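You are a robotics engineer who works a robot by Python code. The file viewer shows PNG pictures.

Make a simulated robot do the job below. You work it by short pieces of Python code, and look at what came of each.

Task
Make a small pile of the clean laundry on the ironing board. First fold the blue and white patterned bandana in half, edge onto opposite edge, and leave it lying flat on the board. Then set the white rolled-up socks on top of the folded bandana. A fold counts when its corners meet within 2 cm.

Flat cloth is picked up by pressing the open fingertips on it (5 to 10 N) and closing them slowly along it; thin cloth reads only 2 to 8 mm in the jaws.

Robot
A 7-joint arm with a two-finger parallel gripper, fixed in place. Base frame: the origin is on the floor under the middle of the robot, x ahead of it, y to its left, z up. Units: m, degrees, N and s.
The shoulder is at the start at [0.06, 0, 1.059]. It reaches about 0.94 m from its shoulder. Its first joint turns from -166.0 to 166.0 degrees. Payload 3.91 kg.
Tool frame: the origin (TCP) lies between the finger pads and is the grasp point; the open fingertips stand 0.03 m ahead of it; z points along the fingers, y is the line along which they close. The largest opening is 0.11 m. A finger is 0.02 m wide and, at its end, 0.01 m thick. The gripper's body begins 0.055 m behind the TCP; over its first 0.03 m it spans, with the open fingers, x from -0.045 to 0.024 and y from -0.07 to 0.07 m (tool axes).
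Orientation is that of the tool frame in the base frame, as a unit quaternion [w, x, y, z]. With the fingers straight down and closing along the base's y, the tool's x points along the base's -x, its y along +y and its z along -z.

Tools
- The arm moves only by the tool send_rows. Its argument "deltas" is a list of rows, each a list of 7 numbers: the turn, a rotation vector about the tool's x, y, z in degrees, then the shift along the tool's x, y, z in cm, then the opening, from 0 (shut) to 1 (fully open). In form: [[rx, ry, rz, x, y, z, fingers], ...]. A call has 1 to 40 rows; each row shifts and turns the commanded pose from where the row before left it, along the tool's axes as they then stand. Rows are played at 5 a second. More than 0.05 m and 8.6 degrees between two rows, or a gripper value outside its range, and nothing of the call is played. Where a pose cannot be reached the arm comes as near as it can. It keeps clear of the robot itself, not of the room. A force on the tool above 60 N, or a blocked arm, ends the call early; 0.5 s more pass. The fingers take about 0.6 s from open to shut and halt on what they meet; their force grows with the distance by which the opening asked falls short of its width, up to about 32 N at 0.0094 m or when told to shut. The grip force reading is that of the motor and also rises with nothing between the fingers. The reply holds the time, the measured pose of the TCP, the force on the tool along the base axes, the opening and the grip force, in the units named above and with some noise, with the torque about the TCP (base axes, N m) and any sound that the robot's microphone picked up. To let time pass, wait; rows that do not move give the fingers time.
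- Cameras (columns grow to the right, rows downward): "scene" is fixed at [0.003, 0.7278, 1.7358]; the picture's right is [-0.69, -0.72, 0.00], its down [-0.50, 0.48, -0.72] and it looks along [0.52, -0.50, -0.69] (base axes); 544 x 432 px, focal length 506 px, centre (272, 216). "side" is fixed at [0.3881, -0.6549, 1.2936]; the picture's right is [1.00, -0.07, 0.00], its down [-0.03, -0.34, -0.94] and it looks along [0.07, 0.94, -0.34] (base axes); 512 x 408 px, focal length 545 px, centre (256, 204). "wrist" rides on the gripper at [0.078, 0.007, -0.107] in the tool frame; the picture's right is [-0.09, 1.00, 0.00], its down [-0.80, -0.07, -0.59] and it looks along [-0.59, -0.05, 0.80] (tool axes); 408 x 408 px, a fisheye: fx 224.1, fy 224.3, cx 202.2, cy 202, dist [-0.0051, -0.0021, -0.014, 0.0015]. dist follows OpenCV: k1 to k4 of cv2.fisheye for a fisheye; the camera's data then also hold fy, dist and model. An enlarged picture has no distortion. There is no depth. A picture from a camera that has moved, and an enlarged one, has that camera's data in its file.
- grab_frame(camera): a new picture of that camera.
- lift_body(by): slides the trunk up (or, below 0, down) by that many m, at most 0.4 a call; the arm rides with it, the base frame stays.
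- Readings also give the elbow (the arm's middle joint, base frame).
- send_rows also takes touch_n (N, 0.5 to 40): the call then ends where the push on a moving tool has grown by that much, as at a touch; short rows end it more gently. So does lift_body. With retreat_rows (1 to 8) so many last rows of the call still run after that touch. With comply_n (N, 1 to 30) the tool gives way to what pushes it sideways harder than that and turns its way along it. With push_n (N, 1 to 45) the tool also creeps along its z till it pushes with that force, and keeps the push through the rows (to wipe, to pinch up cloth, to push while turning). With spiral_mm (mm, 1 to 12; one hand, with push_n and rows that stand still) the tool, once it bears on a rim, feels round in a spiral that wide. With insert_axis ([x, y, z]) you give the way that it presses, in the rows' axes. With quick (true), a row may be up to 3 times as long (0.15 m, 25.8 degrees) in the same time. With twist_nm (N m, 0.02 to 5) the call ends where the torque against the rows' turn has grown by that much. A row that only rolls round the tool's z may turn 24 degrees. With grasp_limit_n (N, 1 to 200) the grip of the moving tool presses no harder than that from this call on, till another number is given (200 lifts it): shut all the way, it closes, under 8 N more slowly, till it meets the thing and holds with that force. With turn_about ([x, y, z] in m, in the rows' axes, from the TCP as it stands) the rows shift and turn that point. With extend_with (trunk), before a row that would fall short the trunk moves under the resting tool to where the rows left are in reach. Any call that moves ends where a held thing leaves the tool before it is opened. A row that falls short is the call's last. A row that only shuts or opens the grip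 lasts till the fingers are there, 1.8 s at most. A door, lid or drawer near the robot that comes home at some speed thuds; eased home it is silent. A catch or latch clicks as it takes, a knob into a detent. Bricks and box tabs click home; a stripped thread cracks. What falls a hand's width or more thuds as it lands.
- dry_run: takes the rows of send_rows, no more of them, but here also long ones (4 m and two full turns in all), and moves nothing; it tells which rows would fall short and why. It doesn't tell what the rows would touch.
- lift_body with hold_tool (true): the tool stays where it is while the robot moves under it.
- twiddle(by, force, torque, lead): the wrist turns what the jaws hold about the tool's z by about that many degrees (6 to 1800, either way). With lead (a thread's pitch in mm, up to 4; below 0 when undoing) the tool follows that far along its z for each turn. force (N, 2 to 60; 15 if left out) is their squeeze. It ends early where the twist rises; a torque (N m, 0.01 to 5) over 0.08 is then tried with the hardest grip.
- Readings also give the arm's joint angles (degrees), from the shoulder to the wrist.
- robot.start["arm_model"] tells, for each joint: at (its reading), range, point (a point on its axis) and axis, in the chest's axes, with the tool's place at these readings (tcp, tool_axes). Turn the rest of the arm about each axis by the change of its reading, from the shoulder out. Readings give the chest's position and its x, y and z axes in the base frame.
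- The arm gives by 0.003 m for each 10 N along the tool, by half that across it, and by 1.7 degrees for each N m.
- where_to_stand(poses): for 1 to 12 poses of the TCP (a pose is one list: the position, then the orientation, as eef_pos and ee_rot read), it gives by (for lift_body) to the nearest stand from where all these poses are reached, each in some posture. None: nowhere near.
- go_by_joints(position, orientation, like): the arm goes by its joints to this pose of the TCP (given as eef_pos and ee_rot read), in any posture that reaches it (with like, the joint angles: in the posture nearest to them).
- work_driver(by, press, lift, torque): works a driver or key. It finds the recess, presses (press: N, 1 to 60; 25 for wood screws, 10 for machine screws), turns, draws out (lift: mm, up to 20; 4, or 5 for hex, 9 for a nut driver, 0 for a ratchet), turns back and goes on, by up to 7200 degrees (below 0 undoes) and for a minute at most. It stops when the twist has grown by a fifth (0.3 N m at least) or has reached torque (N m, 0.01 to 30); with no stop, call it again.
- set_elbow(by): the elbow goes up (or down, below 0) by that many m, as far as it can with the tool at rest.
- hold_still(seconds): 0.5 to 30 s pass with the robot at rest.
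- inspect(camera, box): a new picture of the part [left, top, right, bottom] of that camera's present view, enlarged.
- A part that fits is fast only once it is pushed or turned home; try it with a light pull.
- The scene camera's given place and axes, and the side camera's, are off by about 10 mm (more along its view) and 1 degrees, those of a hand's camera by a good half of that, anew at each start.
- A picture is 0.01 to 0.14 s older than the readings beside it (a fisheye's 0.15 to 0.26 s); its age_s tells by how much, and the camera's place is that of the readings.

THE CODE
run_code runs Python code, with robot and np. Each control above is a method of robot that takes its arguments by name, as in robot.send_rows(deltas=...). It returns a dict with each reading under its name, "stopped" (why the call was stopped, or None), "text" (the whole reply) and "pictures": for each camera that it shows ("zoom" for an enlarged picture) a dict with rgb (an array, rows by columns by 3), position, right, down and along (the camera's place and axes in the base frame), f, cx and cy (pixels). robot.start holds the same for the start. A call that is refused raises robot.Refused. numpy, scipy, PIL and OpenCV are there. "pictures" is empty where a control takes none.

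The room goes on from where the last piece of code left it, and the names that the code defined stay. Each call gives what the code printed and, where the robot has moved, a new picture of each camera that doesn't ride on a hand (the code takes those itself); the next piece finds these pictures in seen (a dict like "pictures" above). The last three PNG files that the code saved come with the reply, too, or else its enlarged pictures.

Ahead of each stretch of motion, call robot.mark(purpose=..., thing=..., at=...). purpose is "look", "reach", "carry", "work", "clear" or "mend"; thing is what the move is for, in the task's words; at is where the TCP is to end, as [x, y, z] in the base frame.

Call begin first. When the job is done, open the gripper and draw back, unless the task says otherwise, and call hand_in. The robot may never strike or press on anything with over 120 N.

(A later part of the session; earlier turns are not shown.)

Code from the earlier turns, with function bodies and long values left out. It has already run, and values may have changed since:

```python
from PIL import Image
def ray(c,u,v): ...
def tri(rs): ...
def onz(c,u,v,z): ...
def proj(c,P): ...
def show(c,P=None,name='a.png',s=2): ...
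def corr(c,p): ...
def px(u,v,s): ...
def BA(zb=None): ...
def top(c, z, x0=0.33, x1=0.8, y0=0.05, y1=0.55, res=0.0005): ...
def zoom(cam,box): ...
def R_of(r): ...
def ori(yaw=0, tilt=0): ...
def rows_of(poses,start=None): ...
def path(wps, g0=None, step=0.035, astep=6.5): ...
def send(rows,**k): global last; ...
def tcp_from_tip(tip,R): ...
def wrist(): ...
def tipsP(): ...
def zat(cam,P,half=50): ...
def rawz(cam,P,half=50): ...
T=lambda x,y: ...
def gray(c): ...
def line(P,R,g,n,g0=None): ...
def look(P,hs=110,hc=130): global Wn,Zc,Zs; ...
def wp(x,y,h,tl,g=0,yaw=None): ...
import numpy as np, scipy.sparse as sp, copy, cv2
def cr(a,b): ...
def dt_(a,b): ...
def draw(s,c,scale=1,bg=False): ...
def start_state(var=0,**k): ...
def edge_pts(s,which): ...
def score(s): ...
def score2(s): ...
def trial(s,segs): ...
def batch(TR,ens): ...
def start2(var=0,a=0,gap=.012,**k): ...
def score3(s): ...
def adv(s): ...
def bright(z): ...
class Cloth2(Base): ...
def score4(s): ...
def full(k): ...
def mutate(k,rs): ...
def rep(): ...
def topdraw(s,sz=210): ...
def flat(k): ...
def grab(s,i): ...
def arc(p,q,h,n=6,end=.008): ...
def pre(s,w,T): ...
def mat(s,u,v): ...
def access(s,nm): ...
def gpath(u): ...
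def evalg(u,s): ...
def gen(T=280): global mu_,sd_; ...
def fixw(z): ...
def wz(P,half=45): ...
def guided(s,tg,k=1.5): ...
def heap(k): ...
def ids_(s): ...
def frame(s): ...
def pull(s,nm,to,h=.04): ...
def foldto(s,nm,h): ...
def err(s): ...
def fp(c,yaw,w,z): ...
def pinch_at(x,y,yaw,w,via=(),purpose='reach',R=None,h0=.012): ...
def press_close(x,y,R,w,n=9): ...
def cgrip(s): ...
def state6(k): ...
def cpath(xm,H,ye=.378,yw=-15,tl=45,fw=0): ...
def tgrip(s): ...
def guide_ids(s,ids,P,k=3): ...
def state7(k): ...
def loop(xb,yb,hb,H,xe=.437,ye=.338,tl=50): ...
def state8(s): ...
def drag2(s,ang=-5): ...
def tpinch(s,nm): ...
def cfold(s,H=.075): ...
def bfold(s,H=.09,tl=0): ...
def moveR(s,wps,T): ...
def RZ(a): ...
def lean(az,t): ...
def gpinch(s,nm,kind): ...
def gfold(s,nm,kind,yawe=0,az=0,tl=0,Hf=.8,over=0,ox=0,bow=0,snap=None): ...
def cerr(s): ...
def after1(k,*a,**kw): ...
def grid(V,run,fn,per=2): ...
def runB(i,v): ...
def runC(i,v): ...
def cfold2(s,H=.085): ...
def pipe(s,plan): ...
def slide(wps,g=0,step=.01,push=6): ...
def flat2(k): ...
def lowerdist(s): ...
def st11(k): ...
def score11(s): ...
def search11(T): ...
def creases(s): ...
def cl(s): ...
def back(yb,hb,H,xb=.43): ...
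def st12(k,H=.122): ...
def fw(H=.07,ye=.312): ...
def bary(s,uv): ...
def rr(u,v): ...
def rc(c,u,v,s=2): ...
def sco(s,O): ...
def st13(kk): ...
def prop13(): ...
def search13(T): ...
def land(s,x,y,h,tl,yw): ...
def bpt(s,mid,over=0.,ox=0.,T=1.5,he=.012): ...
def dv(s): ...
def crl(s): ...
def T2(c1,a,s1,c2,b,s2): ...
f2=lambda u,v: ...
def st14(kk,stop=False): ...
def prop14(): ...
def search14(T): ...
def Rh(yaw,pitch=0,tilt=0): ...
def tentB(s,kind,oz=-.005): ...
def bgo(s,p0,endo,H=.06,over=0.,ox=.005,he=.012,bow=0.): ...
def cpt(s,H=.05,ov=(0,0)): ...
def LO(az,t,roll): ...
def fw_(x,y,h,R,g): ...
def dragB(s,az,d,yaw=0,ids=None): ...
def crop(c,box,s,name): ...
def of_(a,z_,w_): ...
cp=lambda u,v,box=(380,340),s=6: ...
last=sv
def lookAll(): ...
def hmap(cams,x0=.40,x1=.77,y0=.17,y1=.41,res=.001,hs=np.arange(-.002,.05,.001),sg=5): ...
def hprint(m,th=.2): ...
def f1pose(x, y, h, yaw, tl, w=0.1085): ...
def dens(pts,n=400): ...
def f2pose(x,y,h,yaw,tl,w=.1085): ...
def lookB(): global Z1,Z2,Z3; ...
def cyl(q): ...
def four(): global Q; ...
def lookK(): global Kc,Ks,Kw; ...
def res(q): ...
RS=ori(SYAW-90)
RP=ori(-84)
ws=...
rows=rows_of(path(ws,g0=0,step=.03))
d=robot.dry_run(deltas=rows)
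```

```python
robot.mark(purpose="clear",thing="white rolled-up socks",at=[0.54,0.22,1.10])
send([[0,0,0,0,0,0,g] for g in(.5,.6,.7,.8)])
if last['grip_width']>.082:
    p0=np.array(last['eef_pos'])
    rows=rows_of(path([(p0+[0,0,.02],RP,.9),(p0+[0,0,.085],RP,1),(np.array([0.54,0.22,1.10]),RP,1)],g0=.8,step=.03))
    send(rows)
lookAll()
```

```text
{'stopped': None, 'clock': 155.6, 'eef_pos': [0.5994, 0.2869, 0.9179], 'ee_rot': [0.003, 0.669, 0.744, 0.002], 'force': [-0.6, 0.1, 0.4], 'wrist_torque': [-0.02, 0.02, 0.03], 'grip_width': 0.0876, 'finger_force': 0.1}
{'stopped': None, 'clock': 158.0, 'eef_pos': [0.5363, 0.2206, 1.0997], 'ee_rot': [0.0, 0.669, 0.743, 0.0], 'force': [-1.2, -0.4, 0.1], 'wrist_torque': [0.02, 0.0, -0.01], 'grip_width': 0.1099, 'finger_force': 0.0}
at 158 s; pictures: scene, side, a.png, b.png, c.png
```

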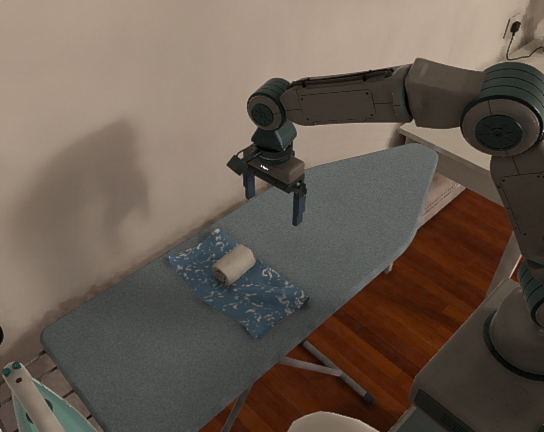

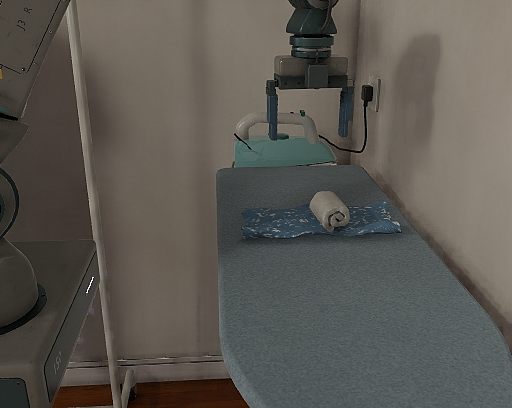

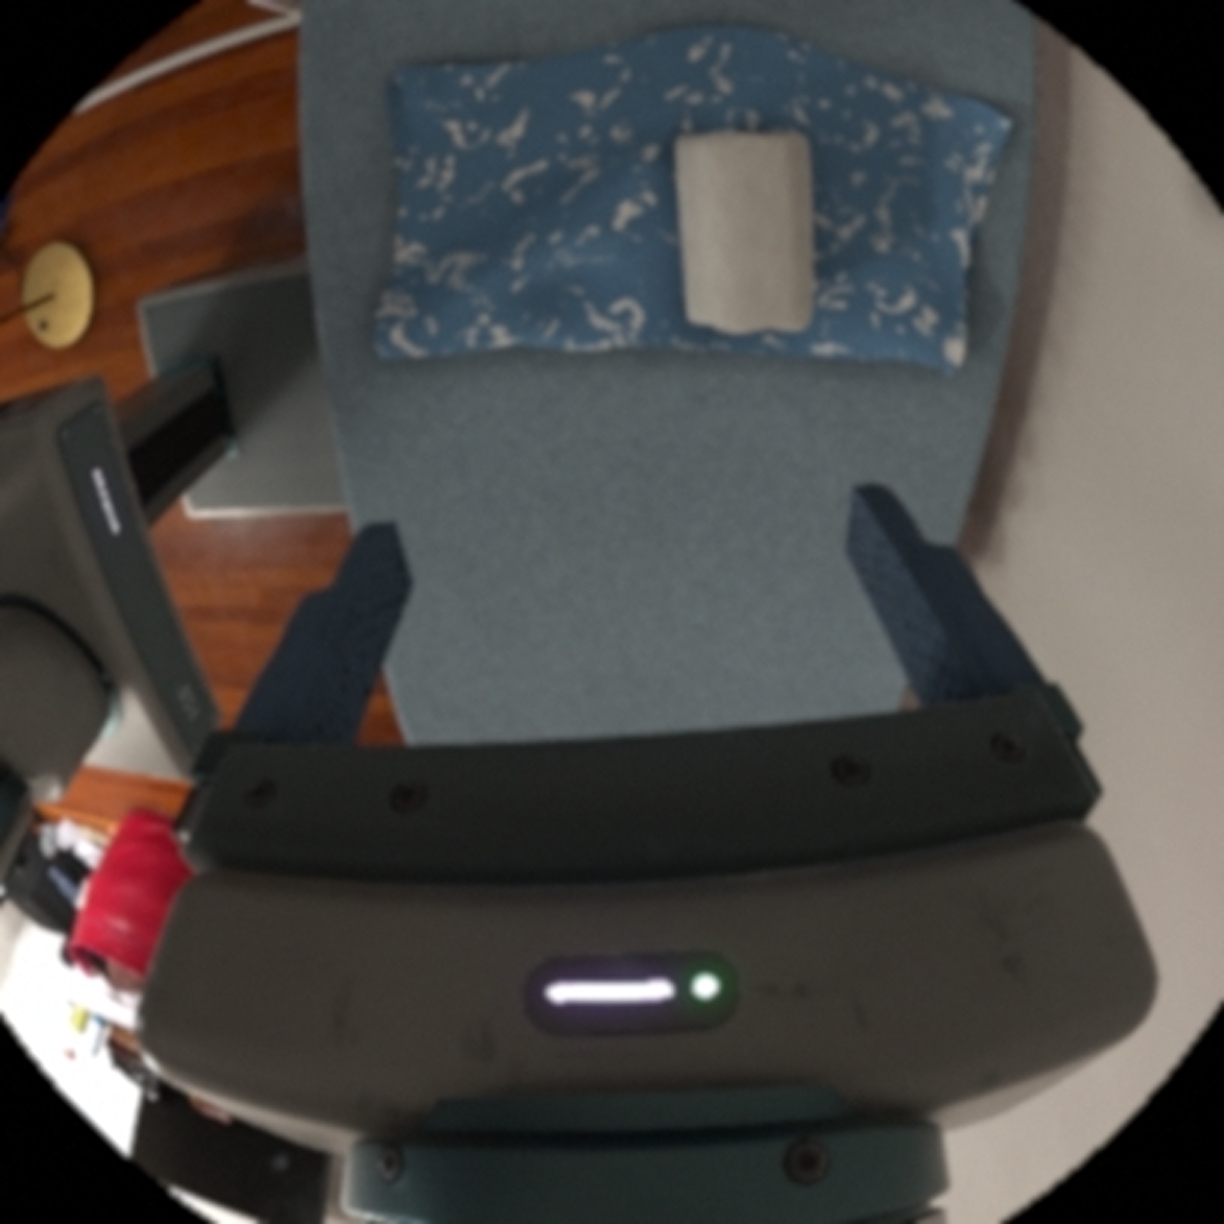

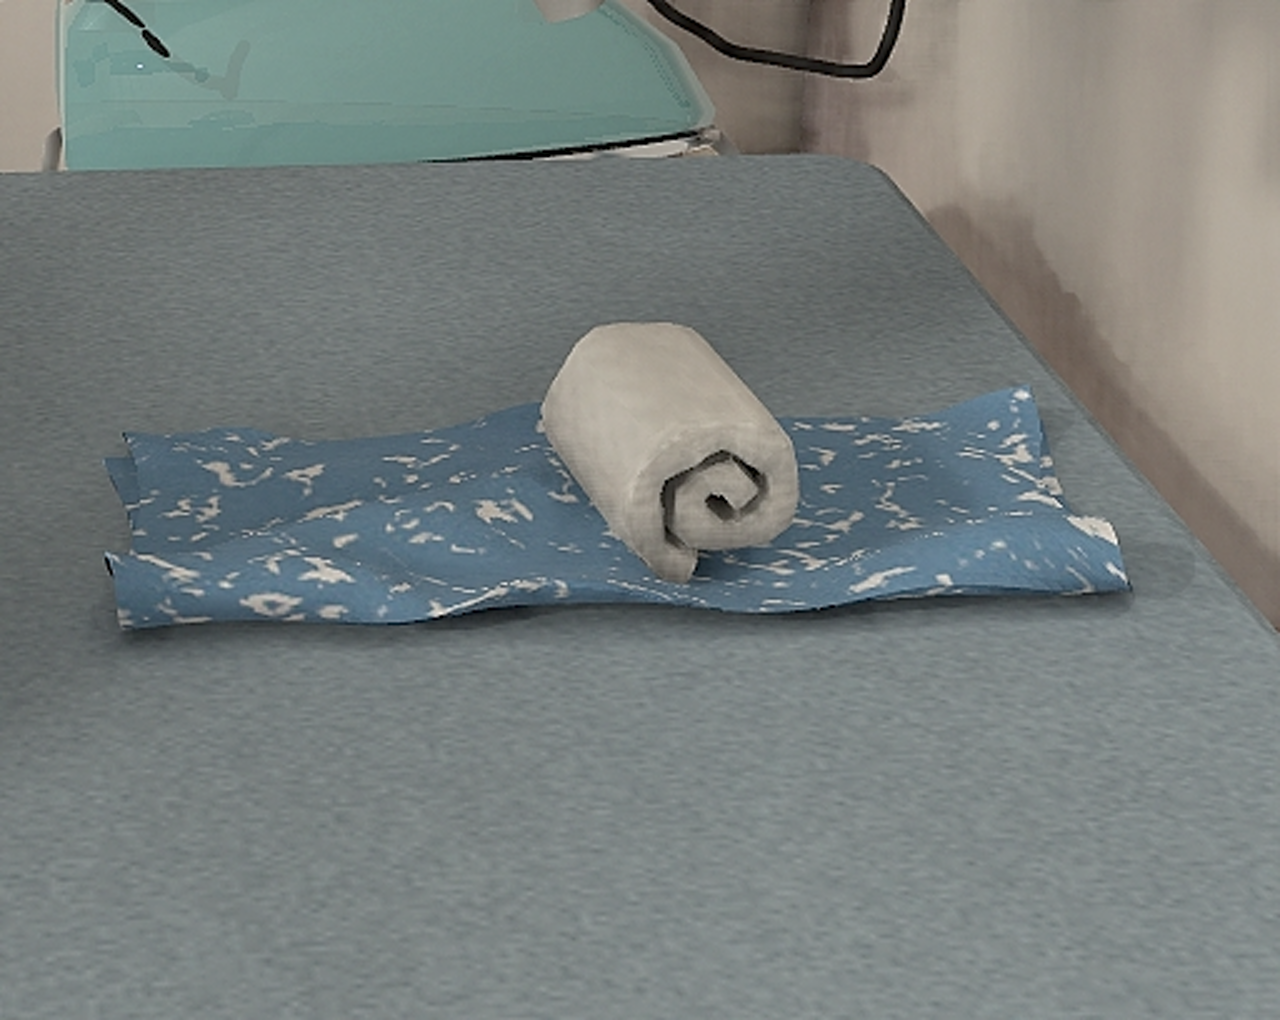

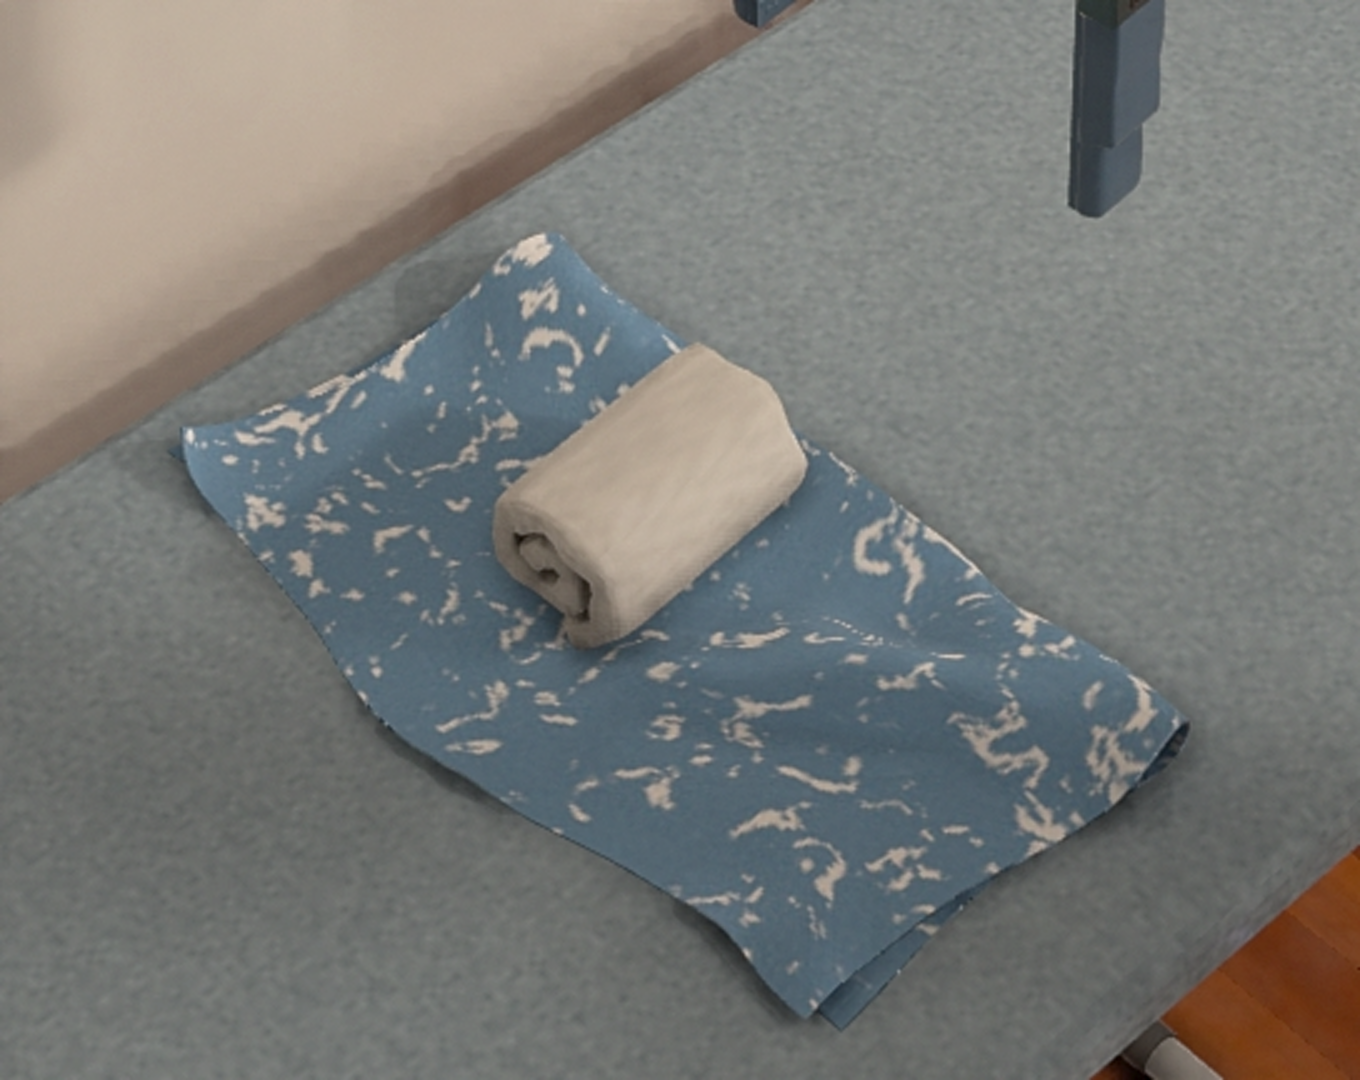

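```python
last=robot.hold_still(seconds=2)
four()
Zc2=zat('scene',[0.585,0.28,0.89],95);show(bright(Zc2),None,'b.png',2)
a=np.hstack([robot.start['pictures']['scene']['rgb'],robot.grab_frame(camera='scene')['pictures']['scene']['rgb']])
b=np.hstack([robot.start['pictures']['side']['rgb'],robot.grab_frame(camera='side')['pictures']['side']['rgb']])
im=np.zeros((840,1088,3),np.uint8);im[:432]=a;im[432:,:1024]=b;Image.fromarray(im).save('c.png')
```

```text
at 160 s; pictures: scene, side, a.png, b.png, c.png
```

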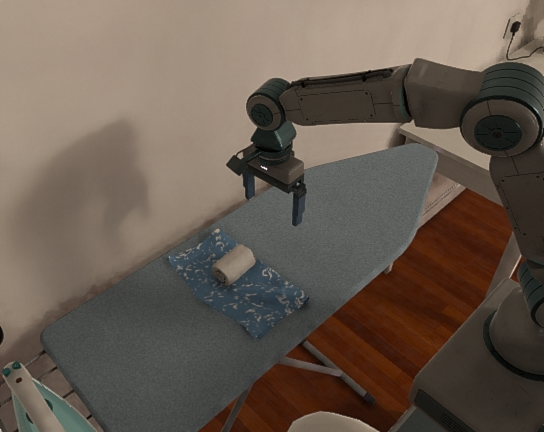

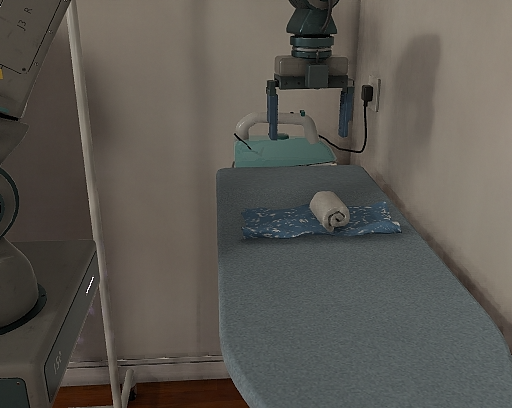

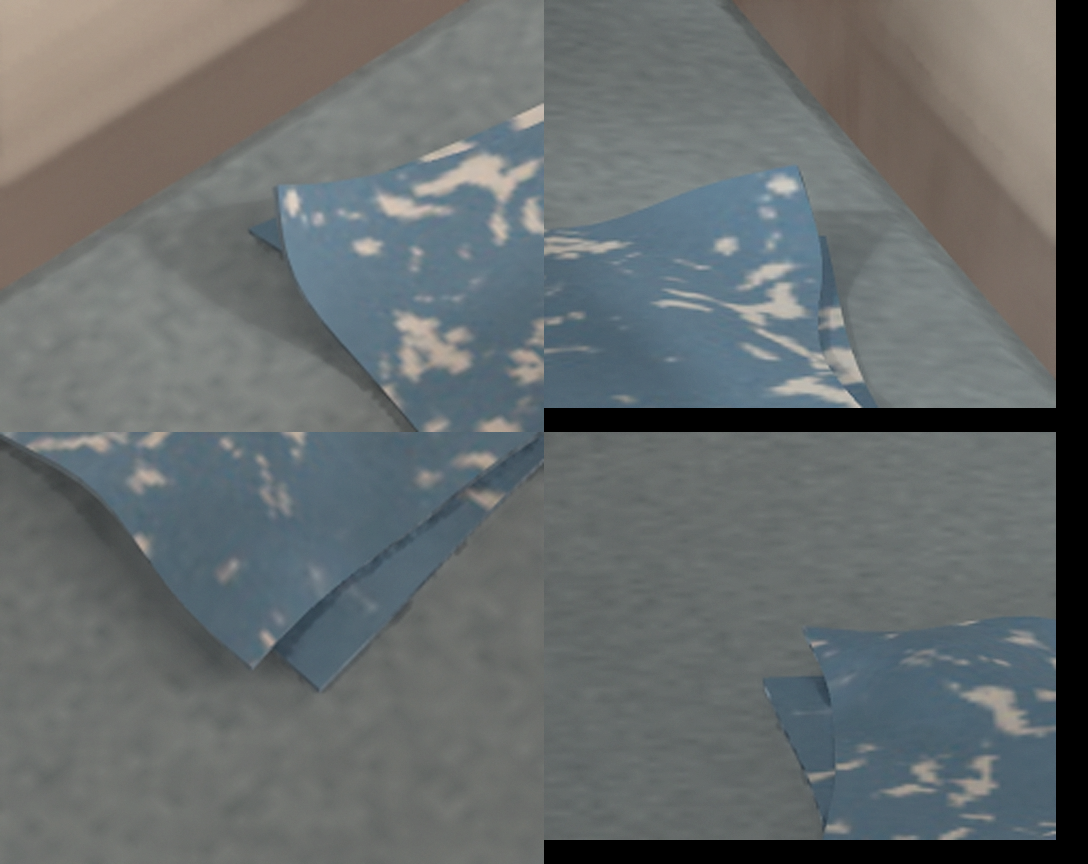

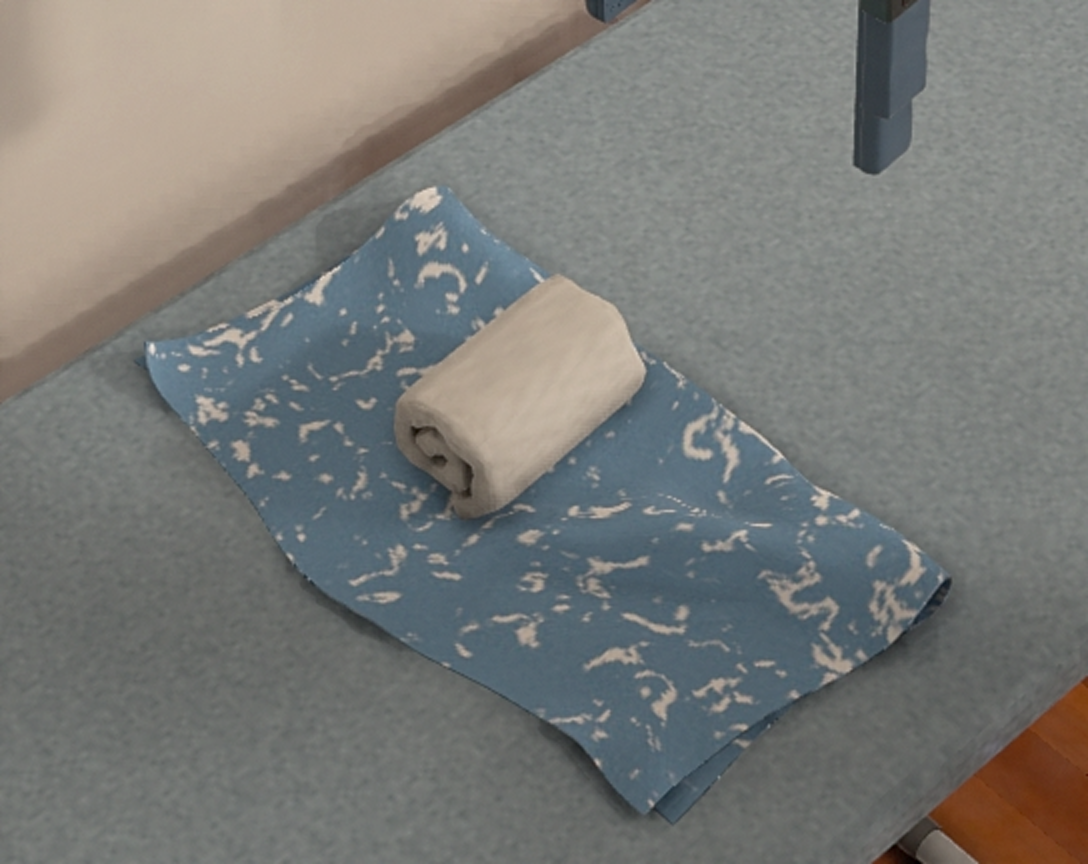

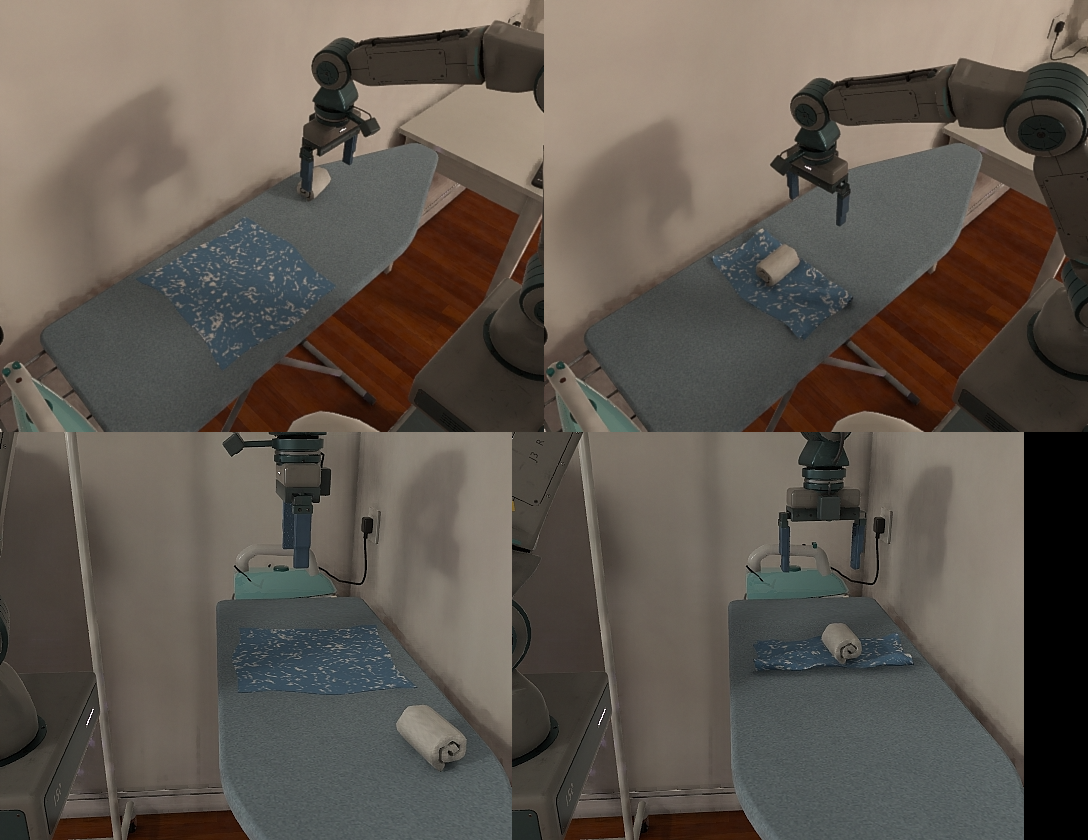

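```python
B_=T2(Q[0],(274,186),1,Q[1],(799-544,165),1)[0];A_=T2(Q[0],(248,231),1,Q[1],(826-544,237),1)[0]
C_=T2(Q[2],(253,668-432),1,Q[3],(803-544,627-432),1)[0];D_=T2(Q[2],(320,693-432),1,Q[3],(763-544,679-432),1)[0]
print(A_,B_,np.linalg.norm(A_-B_));print(D_,C_,np.linalg.norm(C_-D_))
```

```text
[ 0.7359  0.3682 -0.0011] [0.7293 0.365  0.0131] 0.015982490419205665
[ 0.4287  0.3575 -0.0005] [0.4355 0.3643 0.0055] 0.011334901852243805
at 160 s; pictures: none, as the robot has not moved
```

Request:
hand_in()

```text
Handed in.
```

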